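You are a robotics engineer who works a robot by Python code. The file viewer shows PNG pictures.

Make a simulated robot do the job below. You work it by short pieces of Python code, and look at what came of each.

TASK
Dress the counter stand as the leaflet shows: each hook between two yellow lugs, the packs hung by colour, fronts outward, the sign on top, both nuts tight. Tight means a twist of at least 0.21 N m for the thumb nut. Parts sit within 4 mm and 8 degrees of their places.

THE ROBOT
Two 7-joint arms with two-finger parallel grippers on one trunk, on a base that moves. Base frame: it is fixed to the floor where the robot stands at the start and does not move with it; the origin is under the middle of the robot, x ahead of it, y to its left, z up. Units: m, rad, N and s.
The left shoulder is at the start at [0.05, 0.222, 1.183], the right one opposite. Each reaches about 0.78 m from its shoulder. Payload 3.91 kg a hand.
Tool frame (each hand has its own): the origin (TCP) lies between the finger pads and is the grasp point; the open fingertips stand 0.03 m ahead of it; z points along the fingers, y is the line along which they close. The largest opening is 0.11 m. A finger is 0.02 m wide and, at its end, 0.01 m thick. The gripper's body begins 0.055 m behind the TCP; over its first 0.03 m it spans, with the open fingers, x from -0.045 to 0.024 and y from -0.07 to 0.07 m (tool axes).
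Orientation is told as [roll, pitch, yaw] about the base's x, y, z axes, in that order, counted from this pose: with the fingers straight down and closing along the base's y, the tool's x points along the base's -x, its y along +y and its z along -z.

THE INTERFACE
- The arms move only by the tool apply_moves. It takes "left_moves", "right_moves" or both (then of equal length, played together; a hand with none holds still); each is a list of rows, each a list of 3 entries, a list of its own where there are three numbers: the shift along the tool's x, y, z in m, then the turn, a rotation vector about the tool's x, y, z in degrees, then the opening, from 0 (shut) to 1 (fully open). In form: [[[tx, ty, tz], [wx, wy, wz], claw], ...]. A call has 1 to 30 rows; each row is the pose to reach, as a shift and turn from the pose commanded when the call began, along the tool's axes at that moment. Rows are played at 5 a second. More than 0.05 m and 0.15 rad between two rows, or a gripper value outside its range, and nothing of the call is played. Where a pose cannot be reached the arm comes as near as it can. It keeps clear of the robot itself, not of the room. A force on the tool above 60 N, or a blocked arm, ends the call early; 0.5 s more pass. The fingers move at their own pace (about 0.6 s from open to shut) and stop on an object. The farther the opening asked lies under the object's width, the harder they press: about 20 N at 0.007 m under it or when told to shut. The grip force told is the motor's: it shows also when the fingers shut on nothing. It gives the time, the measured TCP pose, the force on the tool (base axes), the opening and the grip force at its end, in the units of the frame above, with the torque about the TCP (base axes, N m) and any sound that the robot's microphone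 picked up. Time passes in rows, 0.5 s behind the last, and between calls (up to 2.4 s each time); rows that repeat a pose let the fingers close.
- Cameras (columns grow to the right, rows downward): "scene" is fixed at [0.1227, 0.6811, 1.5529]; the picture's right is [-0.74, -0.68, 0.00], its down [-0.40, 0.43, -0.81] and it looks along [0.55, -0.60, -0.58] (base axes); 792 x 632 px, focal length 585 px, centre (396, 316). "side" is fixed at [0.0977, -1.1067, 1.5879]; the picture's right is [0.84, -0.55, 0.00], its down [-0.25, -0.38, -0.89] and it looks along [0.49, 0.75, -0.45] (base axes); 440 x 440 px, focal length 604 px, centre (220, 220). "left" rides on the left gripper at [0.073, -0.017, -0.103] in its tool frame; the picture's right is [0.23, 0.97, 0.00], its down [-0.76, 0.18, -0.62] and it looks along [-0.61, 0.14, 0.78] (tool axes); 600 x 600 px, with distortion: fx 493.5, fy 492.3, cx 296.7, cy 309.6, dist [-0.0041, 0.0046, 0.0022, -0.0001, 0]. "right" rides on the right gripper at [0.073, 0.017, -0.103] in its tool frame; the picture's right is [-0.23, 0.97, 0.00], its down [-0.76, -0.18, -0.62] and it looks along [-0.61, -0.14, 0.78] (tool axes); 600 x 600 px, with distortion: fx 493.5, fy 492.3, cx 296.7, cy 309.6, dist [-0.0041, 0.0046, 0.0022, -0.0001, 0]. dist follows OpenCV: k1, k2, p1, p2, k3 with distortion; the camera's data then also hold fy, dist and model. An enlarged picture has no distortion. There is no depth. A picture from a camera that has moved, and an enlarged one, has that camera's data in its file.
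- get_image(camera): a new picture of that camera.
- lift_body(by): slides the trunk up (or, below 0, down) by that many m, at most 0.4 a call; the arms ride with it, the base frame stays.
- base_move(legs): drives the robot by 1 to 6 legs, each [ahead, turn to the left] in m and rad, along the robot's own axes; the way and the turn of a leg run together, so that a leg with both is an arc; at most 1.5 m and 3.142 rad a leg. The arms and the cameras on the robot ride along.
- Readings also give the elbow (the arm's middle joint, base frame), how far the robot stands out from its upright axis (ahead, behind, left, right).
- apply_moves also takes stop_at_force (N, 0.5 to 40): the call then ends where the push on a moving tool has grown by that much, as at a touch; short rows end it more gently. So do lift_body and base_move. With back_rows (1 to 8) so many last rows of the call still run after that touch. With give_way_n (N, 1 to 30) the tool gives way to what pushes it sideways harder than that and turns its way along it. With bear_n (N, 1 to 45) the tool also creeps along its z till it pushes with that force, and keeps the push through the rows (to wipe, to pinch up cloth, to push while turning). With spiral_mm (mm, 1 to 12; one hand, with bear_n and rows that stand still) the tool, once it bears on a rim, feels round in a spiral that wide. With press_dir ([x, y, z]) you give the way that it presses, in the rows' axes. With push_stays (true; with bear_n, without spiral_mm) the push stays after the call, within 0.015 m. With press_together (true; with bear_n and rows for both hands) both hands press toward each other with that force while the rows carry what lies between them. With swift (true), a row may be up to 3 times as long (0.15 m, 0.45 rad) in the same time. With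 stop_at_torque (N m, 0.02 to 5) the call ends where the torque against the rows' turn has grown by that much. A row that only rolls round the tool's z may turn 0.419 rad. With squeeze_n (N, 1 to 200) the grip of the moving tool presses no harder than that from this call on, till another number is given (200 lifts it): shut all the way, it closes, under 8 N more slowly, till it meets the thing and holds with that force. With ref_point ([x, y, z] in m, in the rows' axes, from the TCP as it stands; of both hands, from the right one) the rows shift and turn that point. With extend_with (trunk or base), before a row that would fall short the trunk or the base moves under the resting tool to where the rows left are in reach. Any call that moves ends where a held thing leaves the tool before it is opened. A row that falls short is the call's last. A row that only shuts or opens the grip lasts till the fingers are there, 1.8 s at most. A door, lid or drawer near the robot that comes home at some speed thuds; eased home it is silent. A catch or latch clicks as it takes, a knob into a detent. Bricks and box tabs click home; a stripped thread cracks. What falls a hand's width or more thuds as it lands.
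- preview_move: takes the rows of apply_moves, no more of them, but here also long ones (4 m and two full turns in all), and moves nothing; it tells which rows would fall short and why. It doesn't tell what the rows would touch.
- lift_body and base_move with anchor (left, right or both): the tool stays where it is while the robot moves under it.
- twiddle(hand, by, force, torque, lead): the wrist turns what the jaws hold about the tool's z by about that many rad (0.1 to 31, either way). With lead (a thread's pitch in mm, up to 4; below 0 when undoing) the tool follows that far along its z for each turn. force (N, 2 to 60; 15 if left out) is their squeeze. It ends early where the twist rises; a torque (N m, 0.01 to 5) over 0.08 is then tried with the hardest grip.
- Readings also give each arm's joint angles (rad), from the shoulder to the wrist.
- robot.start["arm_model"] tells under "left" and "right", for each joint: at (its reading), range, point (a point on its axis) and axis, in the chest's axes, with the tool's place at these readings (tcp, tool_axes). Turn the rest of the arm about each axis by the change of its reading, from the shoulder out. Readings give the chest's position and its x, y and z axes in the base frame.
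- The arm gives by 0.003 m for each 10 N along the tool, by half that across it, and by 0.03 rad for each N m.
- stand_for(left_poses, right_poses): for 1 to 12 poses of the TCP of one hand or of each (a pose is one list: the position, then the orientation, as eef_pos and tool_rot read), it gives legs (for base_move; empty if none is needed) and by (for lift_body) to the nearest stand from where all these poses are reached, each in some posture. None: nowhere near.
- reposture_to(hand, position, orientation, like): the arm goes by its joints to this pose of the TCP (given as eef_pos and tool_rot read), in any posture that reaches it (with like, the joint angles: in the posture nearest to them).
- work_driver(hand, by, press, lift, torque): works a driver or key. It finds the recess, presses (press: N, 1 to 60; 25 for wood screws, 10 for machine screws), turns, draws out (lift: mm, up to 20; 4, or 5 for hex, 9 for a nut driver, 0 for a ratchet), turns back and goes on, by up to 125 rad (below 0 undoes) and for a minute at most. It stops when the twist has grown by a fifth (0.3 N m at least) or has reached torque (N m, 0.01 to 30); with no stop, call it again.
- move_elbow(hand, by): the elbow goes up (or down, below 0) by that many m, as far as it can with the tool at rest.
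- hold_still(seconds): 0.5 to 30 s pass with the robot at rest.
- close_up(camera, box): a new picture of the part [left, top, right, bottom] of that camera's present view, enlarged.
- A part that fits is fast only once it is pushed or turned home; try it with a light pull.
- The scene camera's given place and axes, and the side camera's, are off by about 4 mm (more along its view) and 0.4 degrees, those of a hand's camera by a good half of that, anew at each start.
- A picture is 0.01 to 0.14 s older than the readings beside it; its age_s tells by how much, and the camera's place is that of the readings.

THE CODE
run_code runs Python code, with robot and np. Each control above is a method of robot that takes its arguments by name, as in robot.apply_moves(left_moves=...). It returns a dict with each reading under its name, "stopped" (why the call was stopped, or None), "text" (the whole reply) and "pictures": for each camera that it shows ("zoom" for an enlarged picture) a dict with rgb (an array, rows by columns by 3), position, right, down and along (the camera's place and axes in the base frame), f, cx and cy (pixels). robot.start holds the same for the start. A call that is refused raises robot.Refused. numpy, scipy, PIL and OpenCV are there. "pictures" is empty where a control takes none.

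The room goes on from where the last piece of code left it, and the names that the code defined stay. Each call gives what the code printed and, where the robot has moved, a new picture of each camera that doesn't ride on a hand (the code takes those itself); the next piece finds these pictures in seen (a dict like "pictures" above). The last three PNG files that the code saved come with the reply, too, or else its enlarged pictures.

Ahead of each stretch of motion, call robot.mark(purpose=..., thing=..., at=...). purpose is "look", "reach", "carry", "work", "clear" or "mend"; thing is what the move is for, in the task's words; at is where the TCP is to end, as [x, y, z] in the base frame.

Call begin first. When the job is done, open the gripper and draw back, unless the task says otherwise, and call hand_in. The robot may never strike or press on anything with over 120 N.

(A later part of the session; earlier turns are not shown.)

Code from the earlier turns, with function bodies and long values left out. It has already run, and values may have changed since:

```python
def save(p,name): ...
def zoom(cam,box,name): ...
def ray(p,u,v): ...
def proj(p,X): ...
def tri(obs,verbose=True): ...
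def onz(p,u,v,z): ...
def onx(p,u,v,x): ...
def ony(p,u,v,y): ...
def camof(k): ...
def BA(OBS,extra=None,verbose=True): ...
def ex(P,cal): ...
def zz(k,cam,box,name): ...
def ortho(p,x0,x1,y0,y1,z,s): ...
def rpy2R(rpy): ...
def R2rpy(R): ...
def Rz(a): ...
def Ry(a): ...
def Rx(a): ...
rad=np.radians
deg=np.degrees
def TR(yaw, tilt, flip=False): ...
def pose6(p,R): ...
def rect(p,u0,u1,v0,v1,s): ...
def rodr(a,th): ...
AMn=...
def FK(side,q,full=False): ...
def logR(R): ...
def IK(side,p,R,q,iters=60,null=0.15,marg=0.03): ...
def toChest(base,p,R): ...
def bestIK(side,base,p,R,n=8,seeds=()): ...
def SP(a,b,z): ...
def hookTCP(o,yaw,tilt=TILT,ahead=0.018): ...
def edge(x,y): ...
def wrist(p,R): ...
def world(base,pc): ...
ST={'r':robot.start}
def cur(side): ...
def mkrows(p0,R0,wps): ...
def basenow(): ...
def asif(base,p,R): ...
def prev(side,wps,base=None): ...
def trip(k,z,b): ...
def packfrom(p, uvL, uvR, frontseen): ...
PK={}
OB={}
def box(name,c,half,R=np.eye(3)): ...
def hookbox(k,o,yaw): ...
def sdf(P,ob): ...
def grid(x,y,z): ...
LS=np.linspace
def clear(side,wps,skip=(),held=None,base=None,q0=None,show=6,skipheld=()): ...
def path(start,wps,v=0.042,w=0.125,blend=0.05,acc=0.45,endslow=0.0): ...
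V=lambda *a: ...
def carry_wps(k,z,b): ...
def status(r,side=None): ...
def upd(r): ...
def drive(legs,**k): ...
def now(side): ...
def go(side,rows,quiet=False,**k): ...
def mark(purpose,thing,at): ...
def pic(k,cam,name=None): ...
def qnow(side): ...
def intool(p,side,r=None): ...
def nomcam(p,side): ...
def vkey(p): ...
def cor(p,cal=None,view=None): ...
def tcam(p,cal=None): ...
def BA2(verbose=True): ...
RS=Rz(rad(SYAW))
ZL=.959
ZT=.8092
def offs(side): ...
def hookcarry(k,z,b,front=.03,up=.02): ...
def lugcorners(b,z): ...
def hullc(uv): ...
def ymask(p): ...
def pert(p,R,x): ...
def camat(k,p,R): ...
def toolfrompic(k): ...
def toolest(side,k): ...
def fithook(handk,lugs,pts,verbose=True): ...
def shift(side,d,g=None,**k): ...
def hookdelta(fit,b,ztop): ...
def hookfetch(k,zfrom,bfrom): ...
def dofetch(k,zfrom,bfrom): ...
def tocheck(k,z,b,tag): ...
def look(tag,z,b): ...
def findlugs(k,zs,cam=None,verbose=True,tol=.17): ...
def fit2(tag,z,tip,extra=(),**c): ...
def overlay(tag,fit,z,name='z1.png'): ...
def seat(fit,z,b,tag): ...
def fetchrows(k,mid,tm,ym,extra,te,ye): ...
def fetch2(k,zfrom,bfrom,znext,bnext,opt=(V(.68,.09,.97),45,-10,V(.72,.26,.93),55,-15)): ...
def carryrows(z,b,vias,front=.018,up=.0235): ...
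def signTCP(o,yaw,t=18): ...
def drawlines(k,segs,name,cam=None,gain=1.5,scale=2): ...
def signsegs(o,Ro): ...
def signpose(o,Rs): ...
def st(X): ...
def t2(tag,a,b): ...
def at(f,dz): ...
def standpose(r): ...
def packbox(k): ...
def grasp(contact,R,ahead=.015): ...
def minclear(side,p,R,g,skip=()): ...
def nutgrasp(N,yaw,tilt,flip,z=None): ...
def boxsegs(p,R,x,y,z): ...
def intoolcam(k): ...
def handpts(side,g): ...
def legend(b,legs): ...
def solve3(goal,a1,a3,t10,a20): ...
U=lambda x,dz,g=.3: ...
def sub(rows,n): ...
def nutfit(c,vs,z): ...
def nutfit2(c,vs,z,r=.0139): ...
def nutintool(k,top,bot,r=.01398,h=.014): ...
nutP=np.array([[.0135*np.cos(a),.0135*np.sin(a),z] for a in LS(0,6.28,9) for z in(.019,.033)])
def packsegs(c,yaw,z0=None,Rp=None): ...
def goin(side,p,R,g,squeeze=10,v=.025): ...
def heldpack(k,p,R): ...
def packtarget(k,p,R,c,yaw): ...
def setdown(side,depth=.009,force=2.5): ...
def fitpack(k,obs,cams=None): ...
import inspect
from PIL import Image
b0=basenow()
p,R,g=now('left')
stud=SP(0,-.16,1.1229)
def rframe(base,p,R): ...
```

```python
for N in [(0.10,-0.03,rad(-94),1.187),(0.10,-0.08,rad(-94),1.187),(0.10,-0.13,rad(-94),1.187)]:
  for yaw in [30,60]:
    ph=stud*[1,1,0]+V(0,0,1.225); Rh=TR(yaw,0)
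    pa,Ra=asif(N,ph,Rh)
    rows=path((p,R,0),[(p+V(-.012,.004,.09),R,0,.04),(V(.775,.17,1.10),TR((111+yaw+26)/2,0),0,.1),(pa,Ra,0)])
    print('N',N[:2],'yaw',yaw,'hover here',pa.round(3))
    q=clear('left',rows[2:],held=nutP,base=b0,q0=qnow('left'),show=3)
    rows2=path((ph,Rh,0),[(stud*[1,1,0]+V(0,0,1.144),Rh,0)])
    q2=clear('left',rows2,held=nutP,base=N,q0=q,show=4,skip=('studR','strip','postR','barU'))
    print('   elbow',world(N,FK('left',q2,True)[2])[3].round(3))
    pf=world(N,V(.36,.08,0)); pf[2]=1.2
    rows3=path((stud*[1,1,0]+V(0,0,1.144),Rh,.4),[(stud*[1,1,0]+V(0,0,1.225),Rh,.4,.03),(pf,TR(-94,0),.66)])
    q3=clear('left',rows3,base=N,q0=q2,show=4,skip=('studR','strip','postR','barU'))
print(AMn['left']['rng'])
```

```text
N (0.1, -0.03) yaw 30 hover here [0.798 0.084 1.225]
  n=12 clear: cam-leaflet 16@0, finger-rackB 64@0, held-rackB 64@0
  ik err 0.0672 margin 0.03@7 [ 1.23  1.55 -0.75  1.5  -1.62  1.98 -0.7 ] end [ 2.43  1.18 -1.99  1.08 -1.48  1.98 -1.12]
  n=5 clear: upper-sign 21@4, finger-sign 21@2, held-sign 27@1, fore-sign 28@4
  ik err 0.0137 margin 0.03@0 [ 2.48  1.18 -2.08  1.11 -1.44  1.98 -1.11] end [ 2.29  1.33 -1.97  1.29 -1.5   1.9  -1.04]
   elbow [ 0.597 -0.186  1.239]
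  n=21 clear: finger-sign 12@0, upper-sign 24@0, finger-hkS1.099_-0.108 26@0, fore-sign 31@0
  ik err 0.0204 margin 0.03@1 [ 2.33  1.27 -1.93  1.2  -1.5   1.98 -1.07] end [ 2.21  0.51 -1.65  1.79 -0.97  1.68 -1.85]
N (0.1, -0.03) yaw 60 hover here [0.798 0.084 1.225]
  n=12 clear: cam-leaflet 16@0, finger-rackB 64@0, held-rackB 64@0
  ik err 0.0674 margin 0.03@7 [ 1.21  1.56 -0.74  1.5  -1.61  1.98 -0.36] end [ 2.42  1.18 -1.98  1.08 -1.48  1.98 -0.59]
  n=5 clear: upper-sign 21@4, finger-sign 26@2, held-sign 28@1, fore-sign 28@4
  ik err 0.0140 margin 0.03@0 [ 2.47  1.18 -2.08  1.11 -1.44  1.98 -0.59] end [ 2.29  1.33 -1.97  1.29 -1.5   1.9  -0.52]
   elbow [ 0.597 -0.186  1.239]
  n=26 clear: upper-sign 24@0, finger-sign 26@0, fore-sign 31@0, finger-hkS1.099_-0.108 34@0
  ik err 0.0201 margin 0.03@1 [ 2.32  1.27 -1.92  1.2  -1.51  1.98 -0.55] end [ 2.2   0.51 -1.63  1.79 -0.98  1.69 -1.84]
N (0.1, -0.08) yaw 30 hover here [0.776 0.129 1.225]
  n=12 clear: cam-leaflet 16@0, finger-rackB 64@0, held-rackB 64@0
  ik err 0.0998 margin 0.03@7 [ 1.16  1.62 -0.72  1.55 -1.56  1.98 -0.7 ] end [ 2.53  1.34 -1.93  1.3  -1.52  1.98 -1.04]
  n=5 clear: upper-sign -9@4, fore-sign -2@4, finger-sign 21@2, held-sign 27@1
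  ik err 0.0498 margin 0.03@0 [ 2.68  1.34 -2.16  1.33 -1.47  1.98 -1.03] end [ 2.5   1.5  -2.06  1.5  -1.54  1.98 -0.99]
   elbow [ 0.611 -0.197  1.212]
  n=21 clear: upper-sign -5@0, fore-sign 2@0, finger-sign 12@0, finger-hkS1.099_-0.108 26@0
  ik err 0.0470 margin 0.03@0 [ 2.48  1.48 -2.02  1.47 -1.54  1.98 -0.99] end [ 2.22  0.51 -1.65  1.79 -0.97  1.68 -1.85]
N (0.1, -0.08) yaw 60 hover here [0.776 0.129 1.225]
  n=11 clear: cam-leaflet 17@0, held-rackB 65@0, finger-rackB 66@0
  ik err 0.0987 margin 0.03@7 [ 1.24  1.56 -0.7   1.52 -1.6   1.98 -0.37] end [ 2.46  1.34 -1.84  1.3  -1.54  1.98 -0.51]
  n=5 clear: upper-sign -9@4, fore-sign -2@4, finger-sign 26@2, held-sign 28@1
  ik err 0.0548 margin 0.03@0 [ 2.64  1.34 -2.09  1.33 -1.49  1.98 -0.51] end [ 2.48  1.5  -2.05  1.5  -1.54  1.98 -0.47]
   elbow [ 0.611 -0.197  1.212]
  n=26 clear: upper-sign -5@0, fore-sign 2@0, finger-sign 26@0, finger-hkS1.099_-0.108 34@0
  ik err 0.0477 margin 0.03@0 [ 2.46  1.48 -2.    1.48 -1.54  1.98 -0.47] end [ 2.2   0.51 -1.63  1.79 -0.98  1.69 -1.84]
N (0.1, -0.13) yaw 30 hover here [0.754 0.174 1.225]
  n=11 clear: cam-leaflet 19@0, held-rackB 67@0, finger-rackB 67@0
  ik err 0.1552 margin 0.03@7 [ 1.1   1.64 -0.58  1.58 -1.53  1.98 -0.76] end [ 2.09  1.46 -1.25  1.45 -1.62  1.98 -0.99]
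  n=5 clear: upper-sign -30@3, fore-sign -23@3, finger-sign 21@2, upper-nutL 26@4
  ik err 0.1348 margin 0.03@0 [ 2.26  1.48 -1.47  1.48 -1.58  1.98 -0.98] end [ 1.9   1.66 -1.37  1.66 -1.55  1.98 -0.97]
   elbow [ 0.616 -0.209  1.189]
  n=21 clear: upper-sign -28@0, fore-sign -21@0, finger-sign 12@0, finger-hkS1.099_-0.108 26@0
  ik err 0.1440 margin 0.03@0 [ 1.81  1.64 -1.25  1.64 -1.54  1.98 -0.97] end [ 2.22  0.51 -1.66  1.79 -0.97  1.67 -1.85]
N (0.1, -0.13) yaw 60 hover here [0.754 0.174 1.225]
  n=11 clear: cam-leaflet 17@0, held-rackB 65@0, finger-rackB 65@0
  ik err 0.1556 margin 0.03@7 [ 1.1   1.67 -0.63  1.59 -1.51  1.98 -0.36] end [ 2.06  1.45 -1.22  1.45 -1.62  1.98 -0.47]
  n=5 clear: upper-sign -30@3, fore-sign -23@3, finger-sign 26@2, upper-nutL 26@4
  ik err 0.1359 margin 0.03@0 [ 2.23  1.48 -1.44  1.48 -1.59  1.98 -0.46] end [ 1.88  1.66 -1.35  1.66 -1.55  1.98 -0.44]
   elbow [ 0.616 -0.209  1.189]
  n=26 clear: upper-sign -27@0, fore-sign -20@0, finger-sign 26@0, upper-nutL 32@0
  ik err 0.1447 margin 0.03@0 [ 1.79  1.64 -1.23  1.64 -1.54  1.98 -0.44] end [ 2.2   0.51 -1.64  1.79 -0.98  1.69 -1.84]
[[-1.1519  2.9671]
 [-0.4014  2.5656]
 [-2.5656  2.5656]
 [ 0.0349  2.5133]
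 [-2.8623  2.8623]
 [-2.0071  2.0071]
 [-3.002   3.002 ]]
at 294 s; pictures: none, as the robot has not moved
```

```python
PR=(0.43,-0.815,rad(80),1.187)
S2=V(0.73,-0.452,0); S2yaw=84
HC=ZT+.046
def pickpose(k,dyaw,tilt,flip=False,h=HC):
    R=TR(PK[k]['yaw']+dyaw,tilt,flip); return grasp(PK[k]['c']+V(0,0,h),R)
def rightseq(G2d=90,G2t=10,B2d=-90,B2t=0,Y2d=90,Y2t=15,flipB1=False):
    segs=[]; 
    for k,d,t in[('G2',G2d,G2t),('B2',B2d,B2t),('Y2',Y2d,Y2t)]:
        pg,Rg=pickpose(k,d,t); g=.36 if abs(d)==90 else .66
        ps,Rs=packtarget(k,pg,Rg,S2,S2yaw)
        up=V(0,0,.085)
        if segs:
            p_,R_,g_=segs[-1][2][-1]
            segs.append((k+' reach',None,path((p_,R_,g_),[(p_+up,R_,g_,.03),(pg+up,Rg,g,.03),(pg,Rg,g)]),k))
        else: segs.append((k+' reach',None,[(pg+up,Rg,g)]+path((pg+up,Rg,g),[(pg,Rg,g)]),k))
        segs.append((k+' carry',heldpack(k,pg,Rg),path((pg,Rg,g),[(pg+V(0,0,.025),Rg,g,.015),(ps+V(0,0,.025),Rs,g,.015),(ps,Rs,g)]),k))
    pg,Rg=pickpose('B1',0,35,flipB1); p_,R_,g_=segs[-1][2][-1]
    segs.append(('B1 reach',None,path((p_,R_,g_),[(p_+up,R_,g_,.03),(pg-Rg[:,2]*.05+V(0,0,.05),Rg,.66,.03),(pg,Rg,.66)]),'B1'))
    return segs
def track(side,segs,base,q):
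    worst=(0,9); out=[]
    for name,held,rows,k in segs:
        E=0;M=9;ex=0
        for p_,R_,g_ in rows:
            pc,Rc=toChest(base,p_,R_); q,e,m=IK(side,pc,Rc,q,iters=14,null=.05); E=max(E,e); M=min(M,m)
            ex=max(ex,world(base,FK(side,q,True)[2])[3][0])
        out.append((name,round(E,4),round(M,2),round(ex,2),q.round(2)))
    return out
import itertools
def seeds(side,base,p,R):
    sol=bestIK(side,base,p,R,n=24); u={}
    for m,q in sol:
        key=(q[1]>np.pi/2,q[5]>0,q[2]>0,q[4]>0,q[6]>0)
        if key not in u: u[key]=q
    return u
segs=rightseq()
for key,q in seeds('right',PR,*segs[0][2][0][:2]).items():
    print(key,q.round(2),'elbow',world(PR,FK('right',q,True)[2])[3].round(2))
    for o in track('right',segs,PR,q): print('    ',o)
```

```text
(np.False_, np.True_, np.False_, np.False_, np.False_) [ 1.51  0.74 -1.63  1.52 -1.78  1.43 -1.82] elbow [ 0.88 -0.61  1.17]
     ('G2 reach', np.float64(0.0), np.float64(0.58), np.float64(0.88), array([ 1.37,  0.69, -1.7 ,  1.43, -1.87,  1.25, -1.81]))
     ('G2 carry', np.float64(0.2951), np.float64(0.03), np.float64(0.93), array([ 1.51,  0.99, -1.93,  1.84, -1.59,  1.06, -2.97]))
     ('B2 reach', np.float64(0.2945), np.float64(0.03), np.float64(0.94), array([ 1.35,  0.99, -1.66,  1.18, -1.58,  1.27, -2.97]))
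     ('B2 carry', np.float64(0.1313), np.float64(0.03), np.float64(0.93), array([ 1.28,  0.94, -1.63,  1.86, -1.83,  1.34, -0.68]))
     ('Y2 reach', np.float64(0.0), np.float64(0.49), np.float64(0.92), array([ 1.35,  0.75, -1.67,  1.03, -1.84,  1.19, -1.88]))
     ('Y2 carry', np.float64(0.3242), np.float64(0.03), np.float64(0.94), array([ 1.31,  1.05, -1.69,  1.82, -1.57,  1.1 , -2.97]))
     ('B1 reach', np.float64(0.3223), np.float64(0.03), np.float64(0.94), array([ 1.34,  0.77, -1.77,  1.37, -2.11,  0.68, -2.38]))
(np.False_, np.False_, np.False_, np.True_, np.True_) [ 1.49  0.74 -1.59  1.52  1.34 -1.44  1.32] elbow [ 0.88 -0.61  1.17]
     ('G2 reach', np.float64(0.0), np.float64(0.56), np.float64(0.88), array([ 1.32,  0.69, -1.62,  1.43,  1.23, -1.29,  1.32]))
     ('G2 carry', np.float64(0.0), np.float64(0.65), np.float64(0.93), array([ 1.2 ,  1.02, -1.54,  1.84,  1.44, -1.23, -0.83]))
     ('B2 reach', np.float64(0.0), np.float64(0.5), np.float64(0.94), array([ 1.24,  0.99, -1.48,  1.18,  1.47, -1.33, -0.28]))
     ('B2 carry', np.float64(0.0), np.float64(0.54), np.float64(0.93), array([ 1.13,  0.94, -1.45,  1.86,  1.26, -1.43,  2.44]))
     ('Y2 reach', np.float64(0.0), np.float64(0.4), np.float64(0.92), array([ 1.27,  0.75, -1.49,  1.03,  1.19, -1.25,  1.24]))
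     ('Y2 carry', np.float64(0.0), np.float64(0.67), np.float64(0.93), array([ 1.11,  1.05, -1.43,  1.82,  1.49, -1.21, -0.92]))
     ('B1 reach', np.float64(0.0), np.float64(0.62), np.float64(0.94), array([ 1.05,  0.77, -1.3 ,  1.37,  0.9 , -0.86,  0.58]))
at 294 s; pictures: none, as the robot has not moved
```

```python
PR=(0.42,-0.82,rad(80),1.187)
S2=V(0.73,-0.452,0); S2yaw=75
HOLE=.0775
def hangposes(zb,b,tilt,h=.046,flip=False):
    R=TR(-6.56,tilt,flip)
    def at(a,zh): return grasp(SP(a,b,zh-HOLE+h),R)
    return R,at
def hangrows(zb,b,tilt,g=.47,flip=False):
    R,at=hangposes(zb,b,tilt,flip=flip)
    return at(-.10,zb-.012),[at(-.073,zb-.012)+(g,.004),at(-.061,zb-.0175)+(g,.004),at(-.037,zb-.018)+(g,)],R
def leftseq(nyaw=100,tl=35,midt=35,midz=.93):
    segs=[]; Rn=TR(nyaw,0); pn=stud*[1,1,0]
    segs.append(('nut',nutP,[(pn+V(0,0,1.21),Rn,.24)]+path((pn+V(0,0,1.21),Rn,.24),[(pn+V(0,0,1.144),Rn,.24)]),None))
    last=(pn+V(0,0,1.144),Rn,.4)
    for i,b in enumerate((-.108,-.036,None)):
        R=TR(S2yaw,tl); pg,_=grasp(S2+V(0,0,HC),R); pre=pg-Rz(rad(S2yaw))@V(.045,0,-.03)
        if i==0: wp=[(pn+V(0,0,1.2),Rn,.4,.02),(V(.62,-.58,1.17),TR(90,15),.66),(pre,R,.66,.03),(pg,R,.66)]
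        else: wp=[(last[0]+RS@V(-.07,0,.0),last[1],.66,.03),(V(.50,-.52,midz),TR(25,midt),.66),(V(.63,-.55,midz),TR(55,midt),.66),(pre,R,.66,.03),(pg,R,.66)]
        segs.append(('reach S2',None,path(last,wp),'S'))
        if b is None: break
        PK['S']=dict(c=S2,yaw=S2yaw); held=heldpack('S',pg,R)
        (p1,R1),ins,_=hangrows(ZL,b,tl)
        wp=[(pg+V(-.005,-.02,.03),R,.47,.02),(V(.65,-.53,midz),TR(55,midt),.47),(V(.52,-.51,midz),TR(20,midt),.47),(p1,R1,.47,.03)]+ins
        segs.append(('hang %.3f'%b,held,path((pg,R,.47),wp),'S')); last=segs[-1][2][-1]
    return segs
for ny in (100,):
  segs=leftseq(ny)
  for key,q in seeds('left',PR,*segs[0][2][0][:2]).items():
    print([bool(k) for k in key],q.round(2),'elbow',world(PR,FK('left',q,True)[2])[3].round(2))
    for o in track('left',segs,PR,q): print('    ',o[0],float(o[1]),float(o[2]),o[4])
```

```text
[False, True, False, False, False] [ 2.14 -0.23 -1.59  0.99 -1.01  1.74 -1.53] elbow [ 0.34 -0.51  1.34]
     nut 0.0 0.17 [ 2.06 -0.2  -1.68  1.16 -1.05  1.58 -1.46]
     reach S2 0.106 0.03 [ 1.11 -0.37 -1.72  0.98 -2.57  1.39 -1.57]
     hang -0.108 0.1553 0.03 [ 1.39  0.31 -1.69  1.57 -1.57  0.8  -2.97]
     reach S2 0.1575 0.03 [ 1.11 -0.37 -1.71  0.98 -2.58  1.4  -1.58]
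     hang -0.036 0.2423 0.03 [ 1.24  0.2  -1.41  1.21 -1.57  1.02 -2.97]
     reach S2 0.2447 0.03 [ 1.1  -0.37 -1.71  0.98 -2.58  1.4  -1.58]
[False, False, False, True, True] [ 2.1  -0.24 -1.52  0.99  2.05 -1.78  1.64] elbow [ 0.34 -0.51  1.33]
     nut 0.0 0.17 [ 1.99 -0.19 -1.59  1.16  1.99 -1.64  1.71]
     reach S2 0.1033 0.03 [ 1.05 -0.37 -1.65  0.98  0.48 -1.42  1.52]
     hang -0.108 0.0975 0.03 [ 1.32  0.31 -1.6   1.56  1.51 -0.87 -0.31]
     reach S2 0.1027 0.03 [ 0.99 -0.37 -1.57  0.97  0.38 -1.44  1.47]
     hang -0.036 0.0976 0.03 [ 1.29  0.2  -1.49  1.2   1.65 -0.97 -0.63]
     reach S2 0.1027 0.03 [ 0.99 -0.37 -1.57  0.97  0.38 -1.45  1.46]
at 294 s; pictures: none, as the robot has not moved
```

```python
def IK(side,p,R,q,iters=60,null=0.15,marg=0.03):
    rng=AMn[side]['rng']; q=np.array(q,float); mid=rng.mean(1); half=(rng[:,1]-rng[:,0])/2
    lo,hi=rng[:,0]+marg,rng[:,1]-marg
    for it in range(iters):
        t,Rt,pts,axs=FK(side,q,True)
        e=np.concatenate([p-t,0.3*logR(R@Rt.T)])
        J=np.vstack([np.cross(axs,t-pts).T,0.3*axs.T]); w=np.ones(7)
        for _ in range(2):
            Jw=J*w; Jp=Jw.T@np.linalg.inv(Jw@Jw.T+1e-4*np.eye(6))
            u=(q-mid)/half; g=-u**5*w
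            dq=Jp@e+(null if it<iters-8 else 0)*(np.eye(7)-Jp@Jw)@g
            bad=((q<=lo+1e-9)&(dq<0))|((q>=hi-1e-9)&(dq>0))
            if not bad.any(): break
            w[bad]=0
        n=np.abs(dq).max()
        if n>0.3: dq*=0.3/n
        q=np.clip(q+dq,lo,hi)
        if n<1e-4: break
    t,Rt=FK(side,q); err=np.linalg.norm(np.concatenate([p-t,0.3*logR(R@Rt.T)]))
    return q,err,np.minimum(q-rng[:,0],rng[:,1]-q).min()
PR=(0.45,-0.82,rad(70),1.187)
S2=V(0.735,-0.452,0); S2yaw=68
segs=leftseq(100,tl=42,midt=42)
q=IK('left',*toChest(PR,*segs[0][2][0][:2]),[2.1,0,-1.52,1.2,2.05,-1.78,1.64])[0]; print(q.round(2))
for name,held,rows,k in segs:
    print(name); q=clear('left',rows,held=held,base=PR,q0=q,show=5,skip=('G2','G2t','studR') ,skipheld=('table','prS0.959_-0.108','prS0.959_-0.036','strip','postR' if name=='nut' else ''))
    print('     elbow',world(PR,FK('left',q,True)[2])[3].round(2))
print('RIGHT')
segs=rightseq(Y2t=22)
q=IK('right',*toChest(PR,*segs[0][2][0][:2]),[1.49,.74,-1.59,1.52,1.34,-1.44,1.32])[0]; print(q.round(2)); gone=[]
for name,held,rows,k in segs:
    print(name); 
    if 'carry' in name: gone+=[k,k+'t']
    q=clear('right',rows,held=held,base=PR,q0=q,show=5,skip=gone,skipheld=('table',))
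    print('     elbow',world(PR,FK('right',q,True)[2])[3].round(2))
```

```text
[ 2.13  0.11 -1.59  1.36  2.11 -1.72  1.81]
nut
  n=5 clear: finger-strip 2@4, finger-postR 6@4, held-barU 8@4, finger-barU 12@4, held-sign 27@1
  ik err 0.0000 margin 0.28@0 [ 2.13  0.11 -1.59  1.36  2.11 -1.72  1.81] end [ 2.03  0.14 -1.65  1.51  2.03 -1.6   1.88]
     elbow [ 0.33 -0.44  1.32]
reach S2
  n=15 clear: finger-strip 13@0, fore-postR 15@14, fore-strip 18@13, finger-postR 18@0, finger-barU 25@0
  ik err 0.0000 margin 0.05@11 [ 1.71 -0.35 -2.08  1.63  1.01 -1.34  2.19] end [ 1.42 -0.29 -2.06  1.38  0.75 -1.31  1.97]
     elbow [ 0.45 -0.47  1.14]
hang -0.108
  n=15 clear: finger-postR 11@14, body-prS0.959_-0.108 18@14, fore-postR 18@0, held-hkS0.959_-0.108 20@14, body-prS0.959_-0.036 22@14
  ik err 0.0000 margin 0.05@11 [ 1.97  0.65 -2.52  2.05  1.62 -0.08 -0.07] end [ 1.67  0.61 -2.13  1.85  1.73 -0.34 -0.29]
     elbow [ 0.2  -0.41  1.2 ]
reach S2
  n=16 clear: finger-postR 17@11, body-prS0.959_-0.108 24@0, finger-prS0.959_-0.108 25@0, finger-prS0.959_-0.036 26@1, body-prS0.959_-0.036 26@0
  ik err 0.0060 margin 0.03@6 [ 1.14  0.8  -1.74  2.48  0.37 -1.12  1.1 ] end [ 0.95 -0.18 -1.56  1.38  0.21 -1.54  1.53]
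     elbow [ 0.41 -0.5   1.02]
hang -0.036
  n=16 clear: finger-postR 12@4, body-prS0.959_-0.036 18@15, held-hkS0.959_-0.036 20@15, finger-prS0.959_-0.108 20@11, body-prS0.959_0.036 22@15
  ik err 0.0000 margin 0.09@8 [ 1.11  0.79 -1.65  2.42  0.48 -1.06  0.94] end [ 1.32  0.63 -1.62  1.54  1.78 -0.72 -0.62]
     elbow [ 0.19 -0.41  1.12]
reach S2
  n=16 clear: finger-postR 17@11, body-prS0.959_-0.036 24@0, finger-prS0.959_-0.036 25@0, finger-prS0.959_-0.108 26@1, finger-prS0.959_0.036 26@1
  ik err 0.0034 margin 0.03@6 [ 0.99  0.86 -1.56  2.48  0.42 -1.12  0.93] end [ 0.86 -0.18 -1.47  1.38  0.11 -1.55  1.44]
     elbow [ 0.4  -0.51  1.  ]
RIGHT
[ 1.49  0.4  -1.59  1.28  1.34 -1.44  1.24]
G2 reach
  n=6 clear: finger-G2 10@3, cam-hkS0.959_-0.108 18@5, finger-G2t 18@2, body-G2t 20@5, cam-hkS1.099_-0.108 22@0
  ik err 0.0000 margin 0.56@0 [ 1.49  0.4  -1.59  1.28  1.34 -1.45  1.24] end [ 1.33  0.35 -1.62  1.18  1.24 -1.3   1.23]
     elbow [ 0.85 -0.62  1.12]
G2 carry
  n=18 clear: upper-wall 8@15, fore-wall 15@15, cam-hkS0.959_-0.108 21@0, cam-barL 24@0, finger-table 29@17
  ik err 0.0000 margin 0.66@1 [ 1.37  0.39 -1.6   1.26  1.26 -1.35  1.18] end [ 1.26  0.73 -1.58  1.71  1.4  -1.24 -0.56]
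     elbow [ 0.92 -0.7   1.11]
B2 reach
  n=13 clear: upper-wall -3@5, fore-wall 4@5, finger-B2 10@11, finger-B2t 18@10, body-B2t 23@12
  ik err 0.0000 margin 0.51@9 [ 1.45  0.71 -1.52  1.11  1.51 -1.5  -0.27] end [ 1.31  0.65 -1.53  0.97  1.46 -1.36 -0.31]
     elbow [ 0.91 -0.68  1.12]
B2 carry
  n=21 clear: upper-wall 11@8, cam-hkS0.959_-0.108 16@20, fore-wall 18@8, cam-barL 19@20, body-wall 23@0
  ik err 0.0000 margin 0.34@19 [ 1.22  0.64 -1.48  1.7   1.27 -1.49  2.67] end [ 1.19  0.63 -1.48  1.68  1.25 -1.47  2.66]
     elbow [ 0.91 -0.68  1.1 ]
Y2 reach
  n=14 clear: finger-Y2 10@12, cam-hkS1.099_-0.108 13@2, body-Y2t 16@13, cam-barU 18@2, finger-Y2t 18@11
  ik err 0.0000 margin 0.33@1 [ 1.25  0.64 -1.44  1.73  1.31 -1.54  2.67] end [ 1.32  0.42 -1.6   0.88  1.09 -1.2   1.31]
     elbow [ 0.87 -0.63  1.12]
Y2 carry
  n=21 clear: upper-wall -11@15, fore-wall -4@15, finger-table 28@20, body-leaflet 31@0, body-B1t 47@0
  ik err 0.0000 margin 0.76@1 [ 1.35  0.49 -1.57  1.01  1.09 -1.25  1.28] end [ 1.15  0.83 -1.48  1.71  1.52 -1.1  -0.72]
     elbow [ 0.94 -0.73  1.1 ]
B1 reach
  n=16 clear: upper-wall -12@2, fore-wall -5@2, finger-leaflet 10@15, finger-B1 10@14, finger-B1t 10@15
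  ik err 0.0000 margin 0.72@2 [ 1.27  0.86 -1.39  1.79  1.6  -1.24 -0.63] end [ 1.14  0.44 -1.37  1.14  0.93 -0.86  0.49]
     elbow [ 0.86 -0.65  1.07]
at 294 s; pictures: none, as the robot has not moved
```

```python
src=inspect.getsource(clear).replace("def clear(side,wps,skip=(),held=None,base=None,q0=None,show=6,skipheld=()):","def clear(side,wps,skip=(),held=None,base=None,q0=None,show=6,skipheld=(),null=.05):").replace("null=0.05)","null=null)").replace("parts['upper']=(LS(pts[1],pts[3],6),.062)","parts['elbow']=(pts[3:4],.075); parts['upper']=(LS(pts[1],pts[3],6),.062)")
exec(src)
PR=(0.41,-0.825,rad(69),1.187)
S2=V(0.735,-0.455,0); S2yaw=63
def rightseq(spec):
    segs=[]; up=V(0,0,.075)
    for k,d,t,fl in spec:
        pg,Rg=pickpose(k,d,t,fl); g=.36 if abs(d)==90 else .66
        ps,Rs=packtarget(k,pg,Rg,S2,S2yaw)
        if segs:
            p_,R_,g_=segs[-1][2][-1]
            segs.append((k+' reach',None,path((p_,R_,g_),[(p_+up,R_,g_,.03),(pg+up,Rg,g,.03),(pg,Rg,g)]),k))
        else: segs.append((k+' reach',None,[(pg+up,Rg,g)]+path((pg+up,Rg,g),[(pg,Rg,g)]),k))
        if k=='B1': break
        segs.append((k+' carry',heldpack(k,pg,Rg),path((pg,Rg,g),[(pg+V(0,0,.025),Rg,g,.015),(ps+V(0,0,.025),Rs,g,.015),(ps,Rs,g)]),k))
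    return segs
def leftseq(nyaw=100,tl=42,midt=35,midz=.92):
    segs=[]; Rn=TR(nyaw,0); pn=stud*[1,1,0]
    segs.append(('nut',nutP,[(pn+V(0,0,1.21),Rn,.24)]+path((pn+V(0,0,1.21),Rn,.24),[(pn+V(0,0,1.144),Rn,.24)]),None))
    last=(pn+V(0,0,1.144),Rn,.4)
    for i,b in enumerate((-.108,-.036,None)):
        R=TR(S2yaw,tl); pg,_=grasp(S2+V(0,0,HC),R); pre=pg-Rz(rad(S2yaw))@V(.045,0,-.03)
        if i==0: wp=[(pn+V(0,0,1.2),Rn,.4,.02),(V(.62,-.58,1.17),TR(90,15),.66),(pre,R,.66,.03),(pg,R,.66)]
        else: wp=[(last[0]+RS@V(-.07,0,.0),last[1],.66,.03),(V(.53,-.50,midz),TR(5,midt),.66),(V(.64,-.555,midz),TR(35,midt),.66),(pre,R,.66,.03),(pg,R,.66)]
        segs.append(('reach S2',None,path(last,wp),'S'))
        if b is None: break
        PK['S']=dict(c=S2,yaw=S2yaw); held=heldpack('S',pg,R)
        (p1,R1),ins,_=hangrows(ZL,b,tl)
        wp=[(pg+V(-.005,-.02,.03),R,.47,.02),(V(.65,-.555,midz),TR(40,midt),.47),(V(.53,-.51,midz),TR(5,midt),.47),(p1,R1,.47,.03)]+ins
        segs.append(('hang %.3f'%b,held,path((pg,R,.47),wp),'S')); last=segs[-1][2][-1]
    return segs
segs=leftseq()
q=IK('left',*toChest(PR,*segs[0][2][0][:2]),[2.1,0,-1.52,1.2,2.05,-1.78,1.64])[0]; print(q.round(2)); qLnut=q
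for name,held,rows,k in segs:
    print(name); q=clear('left',rows,held=held,base=PR,q0=q,show=5,skip=('G2','G2t','studR') ,skipheld=('table','prS0.959_-0.108','prS0.959_-0.036','strip','postR' if name=='nut' else ''))
    print('     elbow',world(PR,FK('left',q,True)[2])[3].round(2))
print('RIGHT')
spec=[('G2',180,8,False),('B2',180,24,True),('Y2',90,24,False),('B1',0,40,False)]
segs=rightseq(spec)
q=IK('right',*toChest(PR,*segs[0][2][0][:2]),[1.49,.74,-1.59,1.52,1.34,-1.44,-.3])[0]; print(q.round(2)); gone=[]
for name,held,rows,k in segs:
    print(name); 
    if 'carry' in name: gone+=[k,k+'t']
    q=clear('right',rows,held=held,base=PR,q0=q,show=5,skip=gone,skipheld=('table',))
    print('     elbow',world(PR,FK('right',q,True)[2])[3].round(2))
```

```text
[ 2.11 -0.01 -1.58  1.17  2.08 -1.75  1.77]
nut
  n=5 clear: finger-strip 2@4, finger-postR 6@4, held-barU 8@4, finger-barU 12@4, held-sign 27@1
  ik err 0.0000 margin 0.25@0 [ 2.11 -0.01 -1.58  1.17  2.08 -1.75  1.77] end [ 2.    0.03 -1.64  1.33  2.   -1.62  1.84]
     elbow [ 0.33 -0.45  1.31]
reach S2
  n=15 clear: finger-strip 13@0, finger-postR 18@0, finger-barU 25@0, fore-postR 28@14, finger-table 28@14
  ik err 0.0000 margin 0.04@10 [ 1.81 -0.36 -2.01  1.58  1.17 -1.29  2.08] end [ 1.36 -0.33 -2.    1.23  0.71 -1.24  1.81]
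     elbow [ 0.42 -0.49  1.12]
hang -0.108
  n=15 clear: finger-postR 11@14, body-prS0.959_-0.108 18@14, held-hkS0.959_-0.108 20@14, body-prS0.959_-0.036 22@14, finger-prS0.959_-0.108 23@11
  ik err 0.0000 margin 0.09@0 [ 1.34 -0.31 -1.94  1.27  0.67 -1.29  1.78] end [ 1.55  0.55 -1.96  1.75  1.63 -0.45 -0.22]
     elbow [ 0.18 -0.4   1.17]
reach S2
  n=15 clear: finger-postR 13@6, body-prS0.959_-0.108 24@0, finger-prS0.959_-0.108 25@3, finger-prS0.959_-0.036 26@1, body-prS0.959_-0.036 27@0
  ik err 0.0000 margin 0.15@14 [ 1.06 -0.25 -1.65  1.23  0.35 -1.39  1.54] end [ 1.06 -0.25 -1.65  1.23  0.35 -1.39  1.54]
     elbow [ 0.4  -0.5   1.05]
hang -0.036
  n=17 clear: finger-prS0.959_-0.108 18@11, body-prS0.959_-0.036 18@16, held-hkS0.959_-0.036 20@16, body-prS0.959_0.036 22@16, body-prS0.959_-0.108 22@16
  ik err 0.0000 margin 0.15@0 [ 1.06 -0.25 -1.63  1.27  0.35 -1.43  1.53] end [ 1.27  0.52 -1.53  1.43  1.71 -0.77 -0.58]
     elbow [ 0.19 -0.41  1.11]
reach S2
  n=17 clear: finger-postR 13@8, finger-prS0.959_-0.108 23@4, body-prS0.959_-0.036 24@0, finger-prS0.959_-0.036 25@0, finger-prS0.959_0.036 26@1
  ik err 0.0000 margin 0.15@16 [ 0.99 -0.25 -1.56  1.23  0.26 -1.42  1.46] end [ 0.99 -0.25 -1.56  1.23  0.26 -1.42  1.46]
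     elbow [ 0.39 -0.51  1.03]
RIGHT
[ 1.41  0.41 -1.46  1.04  1.5  -1.43 -0.64]
G2 reach
  n=5 clear: finger-G2 10@3, finger-G2t 10@2, finger-B1 22@4, body-G2t 23@4, finger-table 30@4
  ik err 0.0000 margin 0.58@0 [ 1.41  0.41 -1.46  1.04  1.5  -1.43 -0.64] end [ 1.29  0.36 -1.47  0.93  1.45 -1.3  -0.7 ]
     elbow [ 0.81 -0.63  1.11]
G2 carry
  n=18 clear: finger-B1 23@0, finger-table 30@17, finger-B1t 30@0, held-B1 41@0, body-B1t 42@0
  ik err 0.0000 margin 0.51@15 [ 1.33  0.62 -1.56  1.49  1.51 -1.5  -2.12] end [ 1.3   0.62 -1.59  1.47  1.48 -1.46 -2.18]
     elbow [ 0.87 -0.69  1.12]
B2 reach
  n=13 clear: finger-B2 10@11, finger-B2t 10@10, finger-Y2 18@12, finger-Y2t 26@12, body-B2t 27@12
  ik err 0.0000 margin 0.44@2 [ 1.43  0.67 -1.55  1.55  1.55 -1.57 -2.11] end [ 1.32  0.67 -1.64  1.17  1.04 -1.25 -1.58]
     elbow [ 0.88 -0.7   1.12]
B2 carry
  n=22 clear: finger-Y2 18@0, finger-Y2t 25@2, finger-table 28@21, cam-wall 34@0, body-Y2t 37@0
  ik err 0.0000 margin 0.20@14 [ 1.33  0.41 -1.55  1.01  1.44 -1.81  0.04] end [ 1.28  0.47 -1.56  1.12  1.68 -1.66  0.76]
     elbow [ 0.84 -0.65  1.11]
Y2 reach
  n=14 clear: finger-Y2 10@12, body-Y2t 16@13, finger-Y2t 18@12, finger-table 28@13, body-leaflet 30@11
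  ik err 0.0000 margin 0.27@2 [ 1.42  0.52 -1.55  1.22  1.75 -1.74  0.84] end [ 1.33  0.36 -1.62  0.68  1.13 -1.12  1.17]
     elbow [ 0.82 -0.63  1.12]
Y2 carry
  n=21 clear: elbow-wall 8@16, upper-wall 21@16, finger-table 28@20, fore-wall 28@16, body-leaflet 33@0
  ik err 0.0000 margin 0.68@0 [ 1.34  0.38 -1.61  0.71  1.12 -1.15  1.18] end [ 1.13  0.87 -1.44  1.64  1.58 -1.07 -0.79]
     elbow [ 0.9  -0.76  1.1 ]
B1 reach
  n=15 clear: elbow-wall 7@2, finger-leaflet 7@12, finger-B1 10@13, finger-B1t 10@13, upper-wall 20@2
  ik err 0.0000 margin 0.80@2 [ 1.24  0.91 -1.36  1.71  1.62 -1.2  -0.69] end [ 1.11  0.46 -1.33  1.07  0.95 -0.73  0.38]
     elbow [ 0.83 -0.67  1.07]
at 294 s; pictures: none, as the robot has not moved
```

```python
b0=basenow(); p,R,g=now('left')
A=V(.64,.23,1.13); RA=TR(95,0)
rowsA=path((p,R,0),[(p+V(-.008,.005,.10),R,0,.05),(A,RA,0)])
qA=clear('left',rowsA,held=nutP,base=b0,q0=qnow('left'),show=4,skipheld=('table',),skip=('table',)); print(prev('left',rowsA)['text'])
for yaw in (100,140,180,220,260):
    pT=stud*[1,1,0]+V(0,0,1.21)+Rz(PR[2])@V(-.008,-.005,0); RT=TR(yaw,0)
    pB,RB=asif(PR,pT,RT)
    qB,e,m=IK('left',*toChest(b0,pB,RB),[2.11,-.01,-1.58,1.17,2.08,-1.75,1.77-rad(yaw-100)])
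    qB2,e2,m2=IK('left',*toChest(b0,pB,RB),[2.11,-.01,-1.58,1.17,2.08,-1.75,1.77+rad(yaw-100)])
    if e2<e: qB=qB2
    W=[(world(b0,FK('left',qA+(qB-qA)*t)[0]),Rz(b0[2])@FK('left',qA+(qB-qA)*t)[1],.24) for t in LS(0,1,21)]
    u=(pB-A)/np.linalg.norm(pB-A); dev=[np.linalg.norm((w[0]-A)-u*np.clip((w[0]-A)@u,0,np.linalg.norm(pB-A))) for w in W]
    print(yaw,'B',pB.round(3),qB.round(2),'max dev',round(max(dev),3),'mid',W[10][0].round(2)); clear('left',W,held=nutP,show=3)
# right arm
for zz_,el in((.99,0),):
    pW=world(b0,V(.36,-.27,0)); pW[2]=zz_; RW=Rz(b0[2]-PR[2])@TR(140,0)
    for seed in([2.3,.6,-2.4,1.9,.6,-1.2,-.6],[2.0,.8,-2.0,1.9,1.0,-1.2,-.6]):
        qW,e,m=IK('right',*toChest(b0,pW,RW),seed,null=0); print(qW.round(2),e,'elbow',FK('right',qW,True)[2][3].round(3))
        q0_=qnow('right'); W=np.array([FK('right',q0_+(qW-q0_)*t)[0] for t in LS(0,1,11)]); print(W.round(2)[::2])
```

```text
n=12 clear: cam-leaflet 8@1, body-rackB 59@0, finger-rackB 60@0, flange-leaflet 62@0
  ik err 0.0000 margin 0.33@11 [ 1.02  2.24 -0.78  2.19 -1.1   1.65 -0.2 ] end [ 1.02  2.24 -0.78  2.19 -1.1   1.65 -0.2 ]
every row is in reach
100 B [ 0.239 -0.163  1.21 ] [ 2.11 -0.02 -1.58  1.19  2.09 -1.75  1.8 ] max dev 0.351 mid [ 0.6  -0.2   1.37]
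  n=21 clear: cam-sign 74@10, cam-nutL 102@10, cam-studL 107@10
140 B [ 0.239 -0.163  1.21 ] [ 2.16 -0.02 -1.65  1.19  2.15 -1.71  2.47] max dev 0.346 mid [ 0.6  -0.2   1.37]
  n=21 clear: cam-sign 87@9, cam-nutL 98@9, cam-studL 105@9
180 B [ 0.239 -0.163  1.21 ] [ 2.42 -0.1  -2.05  1.19  2.55 -1.51  2.97] max dev 0.314 mid [ 0.56 -0.22  1.35]
  n=21 clear: cam-nutL 90@8, cam-sign 97@8, cam-studL 100@8
220 B [ 0.239 -0.163  1.21 ] [ 2.06 -0.02 -1.51  1.19  2.02 -1.79 -2.37] max dev 0.356 mid [ 0.61 -0.2   1.37]
  n=21 clear: body-sign 114@11, flange-sign 135@11, finger-nutL 139@4
260 B [ 0.239 -0.163  1.21 ] [ 2.09 -0.02 -1.55  1.19  2.06 -1.76 -1.68] max dev 0.353 mid [ 0.61 -0.2   1.37]
  n=21 clear: body-sign 118@11, flange-sign 134@11, wrist-sign 138@11
[ 2.15  1.11 -2.27  2.15  1.69 -1.3  -0.3 ] 1.363494393862255e-08 elbow [ 0.179 -0.482  0.069]
[[ 0.35 -0.31 -0.  ]
 [ 0.38 -0.28  0.03]
 [ 0.45 -0.31  0.08]
 [ 0.51 -0.32  0.01]
 [ 0.49 -0.26 -0.13]
 [ 0.36 -0.27 -0.2 ]]
[ 1.92  1.17 -2.    2.15  1.63 -1.41 -0.29] 4.7478846377158124e-08 elbow [ 0.177 -0.489  0.038]
[[ 0.35 -0.31 -0.  ]
 [ 0.38 -0.27  0.04]
 [ 0.45 -0.32  0.09]
 [ 0.51 -0.35  0.01]
 [ 0.49 -0.29 -0.13]
 [ 0.36 -0.27 -0.2 ]]
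at 294 s; pictures: scene, side
```

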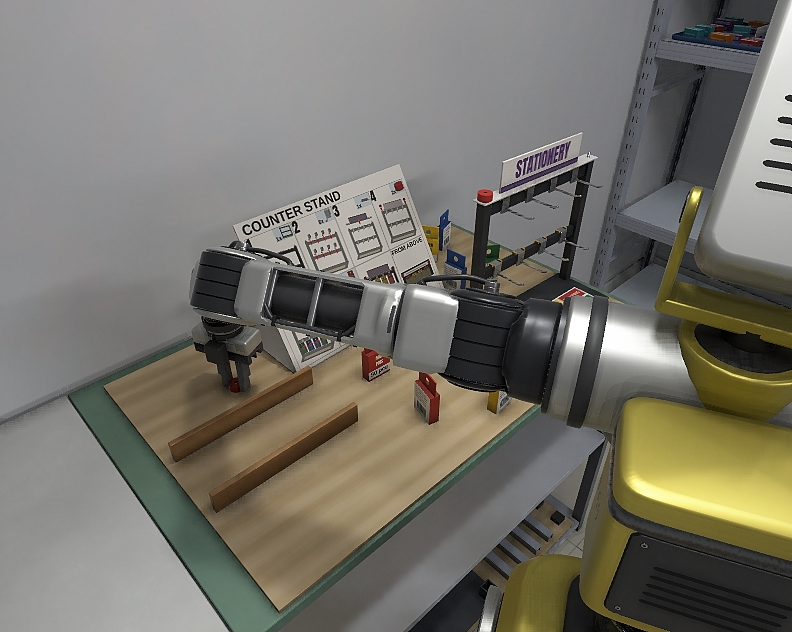

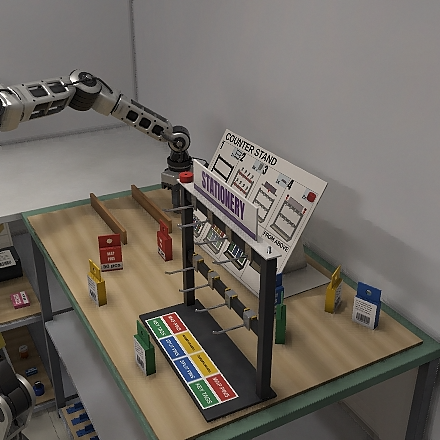

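```python
PR=(0.405,-0.825,rad(69),1.187)
def jlin(side,qa,qb,base,n=21,g=.24):
    W=[]; E=[]
    for t in LS(0,1,n):
        t_,R_,pts,_=FK(side,qa+(qb-qa)*t,True); W.append((world(base,t_),Rz(base[2])@R_,g)); E.append(pts[3])
    a,b=W[0][0],W[-1][0]; L=np.linalg.norm(b-a); u=(b-a)/L
    dev=max(np.linalg.norm((w[0]-a)-u*np.clip((w[0]-a)@u,0,L)) for w in W)
    sink=min(a[2],b[2])-min(w[0][2] for w in W)
    return W,round(dev,3),round(sink,3),np.array(E)
for (x,y,z,yaw,tl) in[(.40,-.25,.95,71,8),(.42,-.25,.95,40,15),(.43,-.24,.96,20,22),(.42,-.26,.93,30,20)]:
    pW=world(b0,V(x,y,0)); pW[2]=z; RW=TR(yaw+deg(b0[2]),tl)
    for seed in([.6,.7,-.9,1.9,1.2,-1.7,-.3],[.8,.8,-1.1,1.9,1.3,-1.6,-.3]):
        qW,e,m=IK('right',*toChest(b0,pW,RW),seed,null=0); el=FK('right',qW,True)[2][3]
        W,dev,sink,E=jlin('right',qnow('right'),qW,b0)
        print((x,y,z,yaw,tl),qW.round(2),round(e,4),'elbow',el.round(3),'wall gap',round(sdf(world(PR,el)[None],OB['wall'])[0]-.075,3),'dev',dev,sink,'TCP at PR',world(PR,V(x,y,0)).round(2))
pT=stud*[1,1,0]+V(0,0,1.21)+Rz(PR[2])@V(-.008,-.005,0)
for ny in(70,100):
  pB,RB=asif(PR,pT,TR(ny,0)); qB=IK('left',*toChest(b0,pB,RB),[2.11,-.01,-1.58,1.17,2.08,-1.75,1.77+rad(ny-100)])[0]
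  for qa in([1.75,.55,-1.6,1.3,-.6,.6,0.3],[1.75,.45,-1.6,1.3,-.8,.8,0],[1.8,.4,-1.6,1.3,-1.1,1.0,-.7],[1.8,.4,-1.6,1.3,-.3,.6,1.0],[1.7,.6,-1.6,1.4,-.9,.7,-.7]):
    qa=np.array(qa); W,dev,sink,E=jlin('left',qa,qB,b0); print(ny,qa,'A',W[0][0].round(2),W[0][1][:,2].round(2),'dev',dev,sink,'mid',W[10][0].round(2),minclear('left',*W[0]))
```

```text
(0.4, -0.25, 0.95, 71, 8) [ 0.73  0.96 -0.7   2.01  1.28 -1.73 -0.44] 0.0 elbow [ 0.182 -0.459 -0.124] wall gap 0.014 dev 0.214 0.0 TCP at PR [ 0.78 -0.54  1.19]
(0.4, -0.25, 0.95, 71, 8) [ 0.91  1.05 -0.94  2.01  1.36 -1.6  -0.4 ] 0.0 elbow [ 0.185 -0.473 -0.09 ] wall gap 0.0 dev 0.207 0.0 TCP at PR [ 0.78 -0.54  1.19]
(0.42, -0.25, 0.95, 40, 15) [ 0.64  0.97 -0.61  2.04  1.17 -1.62  0.07] 0.0 elbow [ 0.17  -0.46  -0.134] wall gap 0.016 dev 0.205 0.0 TCP at PR [ 0.79 -0.52  1.19]
(0.42, -0.25, 0.95, 40, 15) [ 0.83  1.08 -0.87  2.04  1.26 -1.48  0.12] 0.0 elbow [ 0.173 -0.477 -0.095] wall gap -0.001 dev 0.196 0.0 TCP at PR [ 0.79 -0.52  1.19]
(0.43, -0.24, 0.96, 20, 22) [ 0.6   0.94 -0.58  2.13  1.   -1.58  0.46] 0.0 elbow [ 0.168 -0.456 -0.144] wall gap 0.021 dev 0.188 0.0 TCP at PR [ 0.78 -0.51  1.19]
(0.43, -0.24, 0.96, 20, 22) [ 0.8   1.06 -0.85  2.13  1.08 -1.44  0.55] 0.0 elbow [ 0.172 -0.475 -0.101] wall gap 0.001 dev 0.178 0.0 TCP at PR [ 0.78 -0.51  1.19]
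(0.42, -0.26, 0.93, 30, 20) [ 0.5   1.02 -0.57  2.08  1.08 -1.46  0.22] 0.0 elbow [ 0.144 -0.471 -0.135] wall gap 0.013 dev 0.188 0.0 TCP at PR [ 0.8  -0.53  1.19]
(0.42, -0.26, 0.93, 30, 20) [ 0.72  1.14 -0.86  2.08  1.15 -1.32  0.29] 0.0 elbow [ 0.15  -0.487 -0.095] wall gap -0.004 dev 0.178 0.0 TCP at PR [ 0.8  -0.53  1.19]
70 [ 1.75  0.55 -1.6   1.3  -0.6   0.6   0.3 ] A [ 0.38 -0.31  1.21] [-0.7  -0.65 -0.29] dev 0.159 0.001 mid [ 0.36 -0.39  1.33] (np.float64(0.1071410202638218), 'wrist-sign')
70 [ 1.75  0.45 -1.6   1.3  -0.8   0.8   0.  ] A [ 0.33 -0.29  1.17] [-0.71 -0.48 -0.52] dev 0.21 0.0 mid [ 0.31 -0.38  1.34] (np.float64(0.14560958590295345), 'wrist-sign')
70 [ 1.8  0.4 -1.6  1.3 -1.1  1.  -0.7] A [ 0.34 -0.28  1.15] [-0.52 -0.43 -0.74] dev 0.246 0.0 mid [ 0.28 -0.37  1.37] (np.float64(0.167620435096893), 'body-prS1.099_0.036')
70 [ 1.8  0.4 -1.6  1.3 -0.3  0.6  1. ] A [ 0.28 -0.29  1.25] [-0.86 -0.49 -0.17] dev 0.129 0.001 mid [ 0.3  -0.38  1.33] (np.float64(0.17232970880820317), 'cam-prS1.099_-0.036')
70 [ 1.7  0.6 -1.6  1.4 -0.9  0.7 -0.7] A [ 0.39 -0.28  1.14] [-0.64 -0.59 -0.49] dev 0.216 0.0 mid [ 0.36 -0.38  1.33] (np.float64(0.0973966728055585), 'wrist-sign')
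100 [ 1.75  0.55 -1.6   1.3  -0.6   0.6   0.3 ] A [ 0.38 -0.31  1.21] [-0.7  -0.65 -0.29] dev 0.159 0.001 mid [ 0.36 -0.39  1.33] (np.float64(0.1071410202638218), 'wrist-sign')
100 [ 1.75  0.45 -1.6   1.3  -0.8   0.8   0.  ] A [ 0.33 -0.29  1.17] [-0.71 -0.48 -0.52] dev 0.209 0.0 mid [ 0.31 -0.38  1.34] (np.float64(0.14560958590295345), 'wrist-sign')
100 [ 1.8  0.4 -1.6  1.3 -1.1  1.  -0.7] A [ 0.34 -0.28  1.15] [-0.52 -0.43 -0.74] dev 0.246 0.0 mid [ 0.28 -0.37  1.37] (np.float64(0.167620435096893), 'body-prS1.099_0.036')
100 [ 1.8  0.4 -1.6  1.3 -0.3  0.6  1. ] A [ 0.28 -0.29  1.25] [-0.86 -0.49 -0.17] dev 0.129 0.001 mid [ 0.3  -0.38  1.33] (np.float64(0.17232970880820317), 'cam-prS1.099_-0.036')
100 [ 1.7  0.6 -1.6  1.4 -0.9  0.7 -0.7] A [ 0.39 -0.28  1.14] [-0.64 -0.59 -0.49] dev 0.216 0.0 mid [ 0.35 -0.38  1.33] (np.float64(0.0973966728055585), 'wrist-sign')
at 294 s; pictures: none, as the robot has not moved
```

```python
for (x,y,z,yaw,tl) in[(.385,-.25,.93,8,55),(.39,-.25,.94,15,50),(.40,-.24,.95,20,45)]:
    pW=world(b0,V(x,y,0)); pW[2]=z; RW=TR(yaw+deg(b0[2]),tl)
    for seed in([-.1,.35,-.2,2.2,.3,-1.0,0],):
        qW,e,m=IK('right',*toChest(b0,pW,RW),seed,null=0); el=FK('right',qW,True)[2][3]
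        W,dev,sink,E=jlin('right',qnow('right'),qW,b0)
        print((x,y,z,yaw,tl),qW.round(2),round(e,4),'elbow',el.round(3),'wall gap',round(sdf(world(PR,el)[None],OB['wall'])[0]-.075,3),'dev',dev,sink,'TCP at PR',world(PR,V(x,y,0)).round(2))
pB,RB=asif(PR,pT,TR(90,0)); qB=IK('left',*toChest(b0,pB,RB),[2.11,-.01,-1.58,1.17,2.08,-1.75,1.6])[0]; print('B',pB.round(3),qB.round(2))
p,R,g=now('left'); p1=p+V(-.012,.006,.11); q1_=IK('left',*toChest(b0,p1,R),qnow('left'),null=0)[0]; print('lifted',q1_.round(2))
for qa in([1.85,.55,-1.6,1.7,-.5,.65,0.3],[1.85,.6,-1.6,1.8,-.4,.7,0.5],[1.9,.65,-1.6,1.8,-.3,.7,0.6],[1.9,.5,-1.6,1.6,-.3,.7,0.6]):
    qa=np.array(qa); W,dev,sink,E=jlin('left',qa,qB,b0); print(qa,'A',W[0][0].round(2),W[0][1][:,2].round(2),'dev',dev,sink,'mid',W[10][0].round(2)); clear('left',W,held=nutP,show=2)
    W2,dev,sink,E=jlin('left',q1_,qa,b0,n=9); print('   swing',[w[0].round(2).tolist() for w in W2[::2]]); clear('left',W2,held=nutP,show=3)
```

```text
(0.385, -0.25, 0.93, 8, 55) [-0.35  0.41  0.07  2.44  0.31 -1.09  0.16] 0.0 elbow [-0.025 -0.341 -0.263] wall gap 0.185 dev 0.106 0.0 TCP at PR [ 0.78 -0.56  1.19]
(0.39, -0.25, 0.94, 15, 50) [-0.25  0.52  0.1   2.42  0.53 -1.23  0.1 ] 0.0 elbow [ 0.005 -0.371 -0.255] wall gap 0.148 dev 0.118 0.0 TCP at PR [ 0.78 -0.55  1.19]
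(0.4, -0.24, 0.95, 20, 45) [-0.09  0.55  0.05  2.38  0.63 -1.39  0.08] 0.0 elbow [ 0.046 -0.379 -0.254] wall gap 0.129 dev 0.136 0.0 TCP at PR [ 0.77 -0.54  1.19]
B [ 0.235 -0.166  1.21 ] [ 2.11 -0.04 -1.57  1.17  2.08 -1.75  1.62]
lifted [ 1.18  1.82 -1.48  1.26 -1.39  1.33 -0.6 ]
[ 1.85  0.55 -1.6   1.7  -0.5   0.65  0.3 ] A [ 0.24 -0.18  1.22] [-0.89 -0.29 -0.34] dev 0.197 0.002 mid [ 0.27 -0.34  1.33]
  n=21 clear: wrist-prS1.099_0.108 210@0, wrist-sign 215@0
   swing [[0.87, 0.29, 0.95], [0.79, 0.04, 0.96], [0.63, -0.14, 1.04], [0.43, -0.21, 1.15], [0.24, -0.18, 1.22]]
  n=9 clear: finger-postL -7@4, cam-sign -4@5, body-nutL -3@5
[ 1.85  0.6  -1.6   1.8  -0.4   0.7   0.5 ] A [ 0.23 -0.14  1.22] [-0.93 -0.17 -0.34] dev 0.2 0.002 mid [ 0.26 -0.33  1.33]
  n=21 clear: wrist-prS1.099_0.108 212@0, wrist-sign 219@0
   swing [[0.87, 0.29, 0.95], [0.78, 0.04, 0.96], [0.61, -0.12, 1.05], [0.42, -0.18, 1.15], [0.23, -0.14, 1.22]]
  n=9 clear: cam-sign -8@5, finger-postL 2@4, body-nutL 8@5
[ 1.9   0.65 -1.6   1.8  -0.3   0.7   0.6 ] A [ 0.25 -0.13  1.25] [-0.94 -0.2  -0.28] dev 0.207 0.001 mid [ 0.28 -0.32  1.34]
  n=21 clear: wrist-sign 215@0, wrist-prS1.099_0.108 219@0
   swing [[0.87, 0.29, 0.95], [0.78, 0.04, 0.97], [0.62, -0.12, 1.06], [0.43, -0.18, 1.17], [0.25, -0.13, 1.25]]
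  n=9 clear: cam-sign -2@5, finger-postL 2@4, body-nutL 10@5
[ 1.9  0.5 -1.6  1.6 -0.3  0.7  0.6] A [ 0.23 -0.18  1.26] [-0.93 -0.25 -0.27] dev 0.18 0.001 mid [ 0.27 -0.34  1.34]
  n=21 clear: wrist-sign 226@0, wrist-prS1.099_0.108 228@0
   swing [[0.87, 0.29, 0.95], [0.78, 0.03, 0.97], [0.63, -0.15, 1.06], [0.43, -0.21, 1.18], [0.23, -0.18, 1.26]]
  n=9 clear: finger-postL -7@4, body-nutL -6@4, cam-sign -3@5
at 294 s; pictures: none, as the robot has not moved
```

```python
qa=np.array([1.88,.46,-1.6,1.45,-.3,.62,.8]); W,dev,sink,E=jlin('left',qa,qB,b0); print('A',W[0][0].round(2),'dev',dev,sink); clear('left',W,held=nutP,show=2)
W2,_,_,_=jlin('left',q1_,qa,b0,n=9)
wp=[(p1,R,0,.05)]+[(w[0]+V(-.075,.06,.10)*np.sin(np.pi*t),w[1],0,.1) for w,t in zip(W2[2:-1:2],LS(0,1,9)[2:-1:2])]+[(W2[-1][0],W2[-1][1],0)]
rowsA=path((p,R,0),wp); print([w[0].round(2).tolist() for w in wp])
for nl in(0,.05): qAe=clear('left',rowsA[2:],held=nutP,base=b0,q0=qnow('left'),show=6,null=nl)
clear('left',rowsA[:3],held=nutP,show=2,skip=('table',))
print(prev('left',rowsA)['text'])
```

```text
A [ 0.26 -0.24  1.28] dev 0.142 0.0
  n=21 clear: wrist-sign 208@0, wrist-prS1.099_0.108 215@0
[[0.87, 0.29, 0.95], [0.74, 0.08, 1.04], [0.58, -0.1, 1.16], [0.41, -0.21, 1.25], [0.26, -0.24, 1.28]]
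  n=24 clear: cam-leaflet 20@0, finger-strip 50@12, held-strip 51@12, finger-nutL 51@12, held-nutL 52@12, held-leaflet 56@2
  ik err 0.0000 margin 0.65@3 [ 1.24  1.82 -1.38  1.47 -1.28  1.36 -0.37] end [ 1.58  0.41 -1.15  1.45 -0.9   0.78  1.17]
  n=24 clear: cam-leaflet 20@0, finger-strip 50@12, held-strip 51@12, finger-nutL 51@12, held-nutL 52@12, held-leaflet 56@2
  ik err 0.0000 margin 0.66@3 [ 1.19  1.82 -1.35  1.47 -1.27  1.35 -0.37] end [ 1.54  0.39 -1.09  1.45 -0.97  0.82  1.2 ]
  n=3 clear: cam-leaflet 8@0, finger-rackB 60@0
every row is in reach
at 294 s; pictures: scene, side
```

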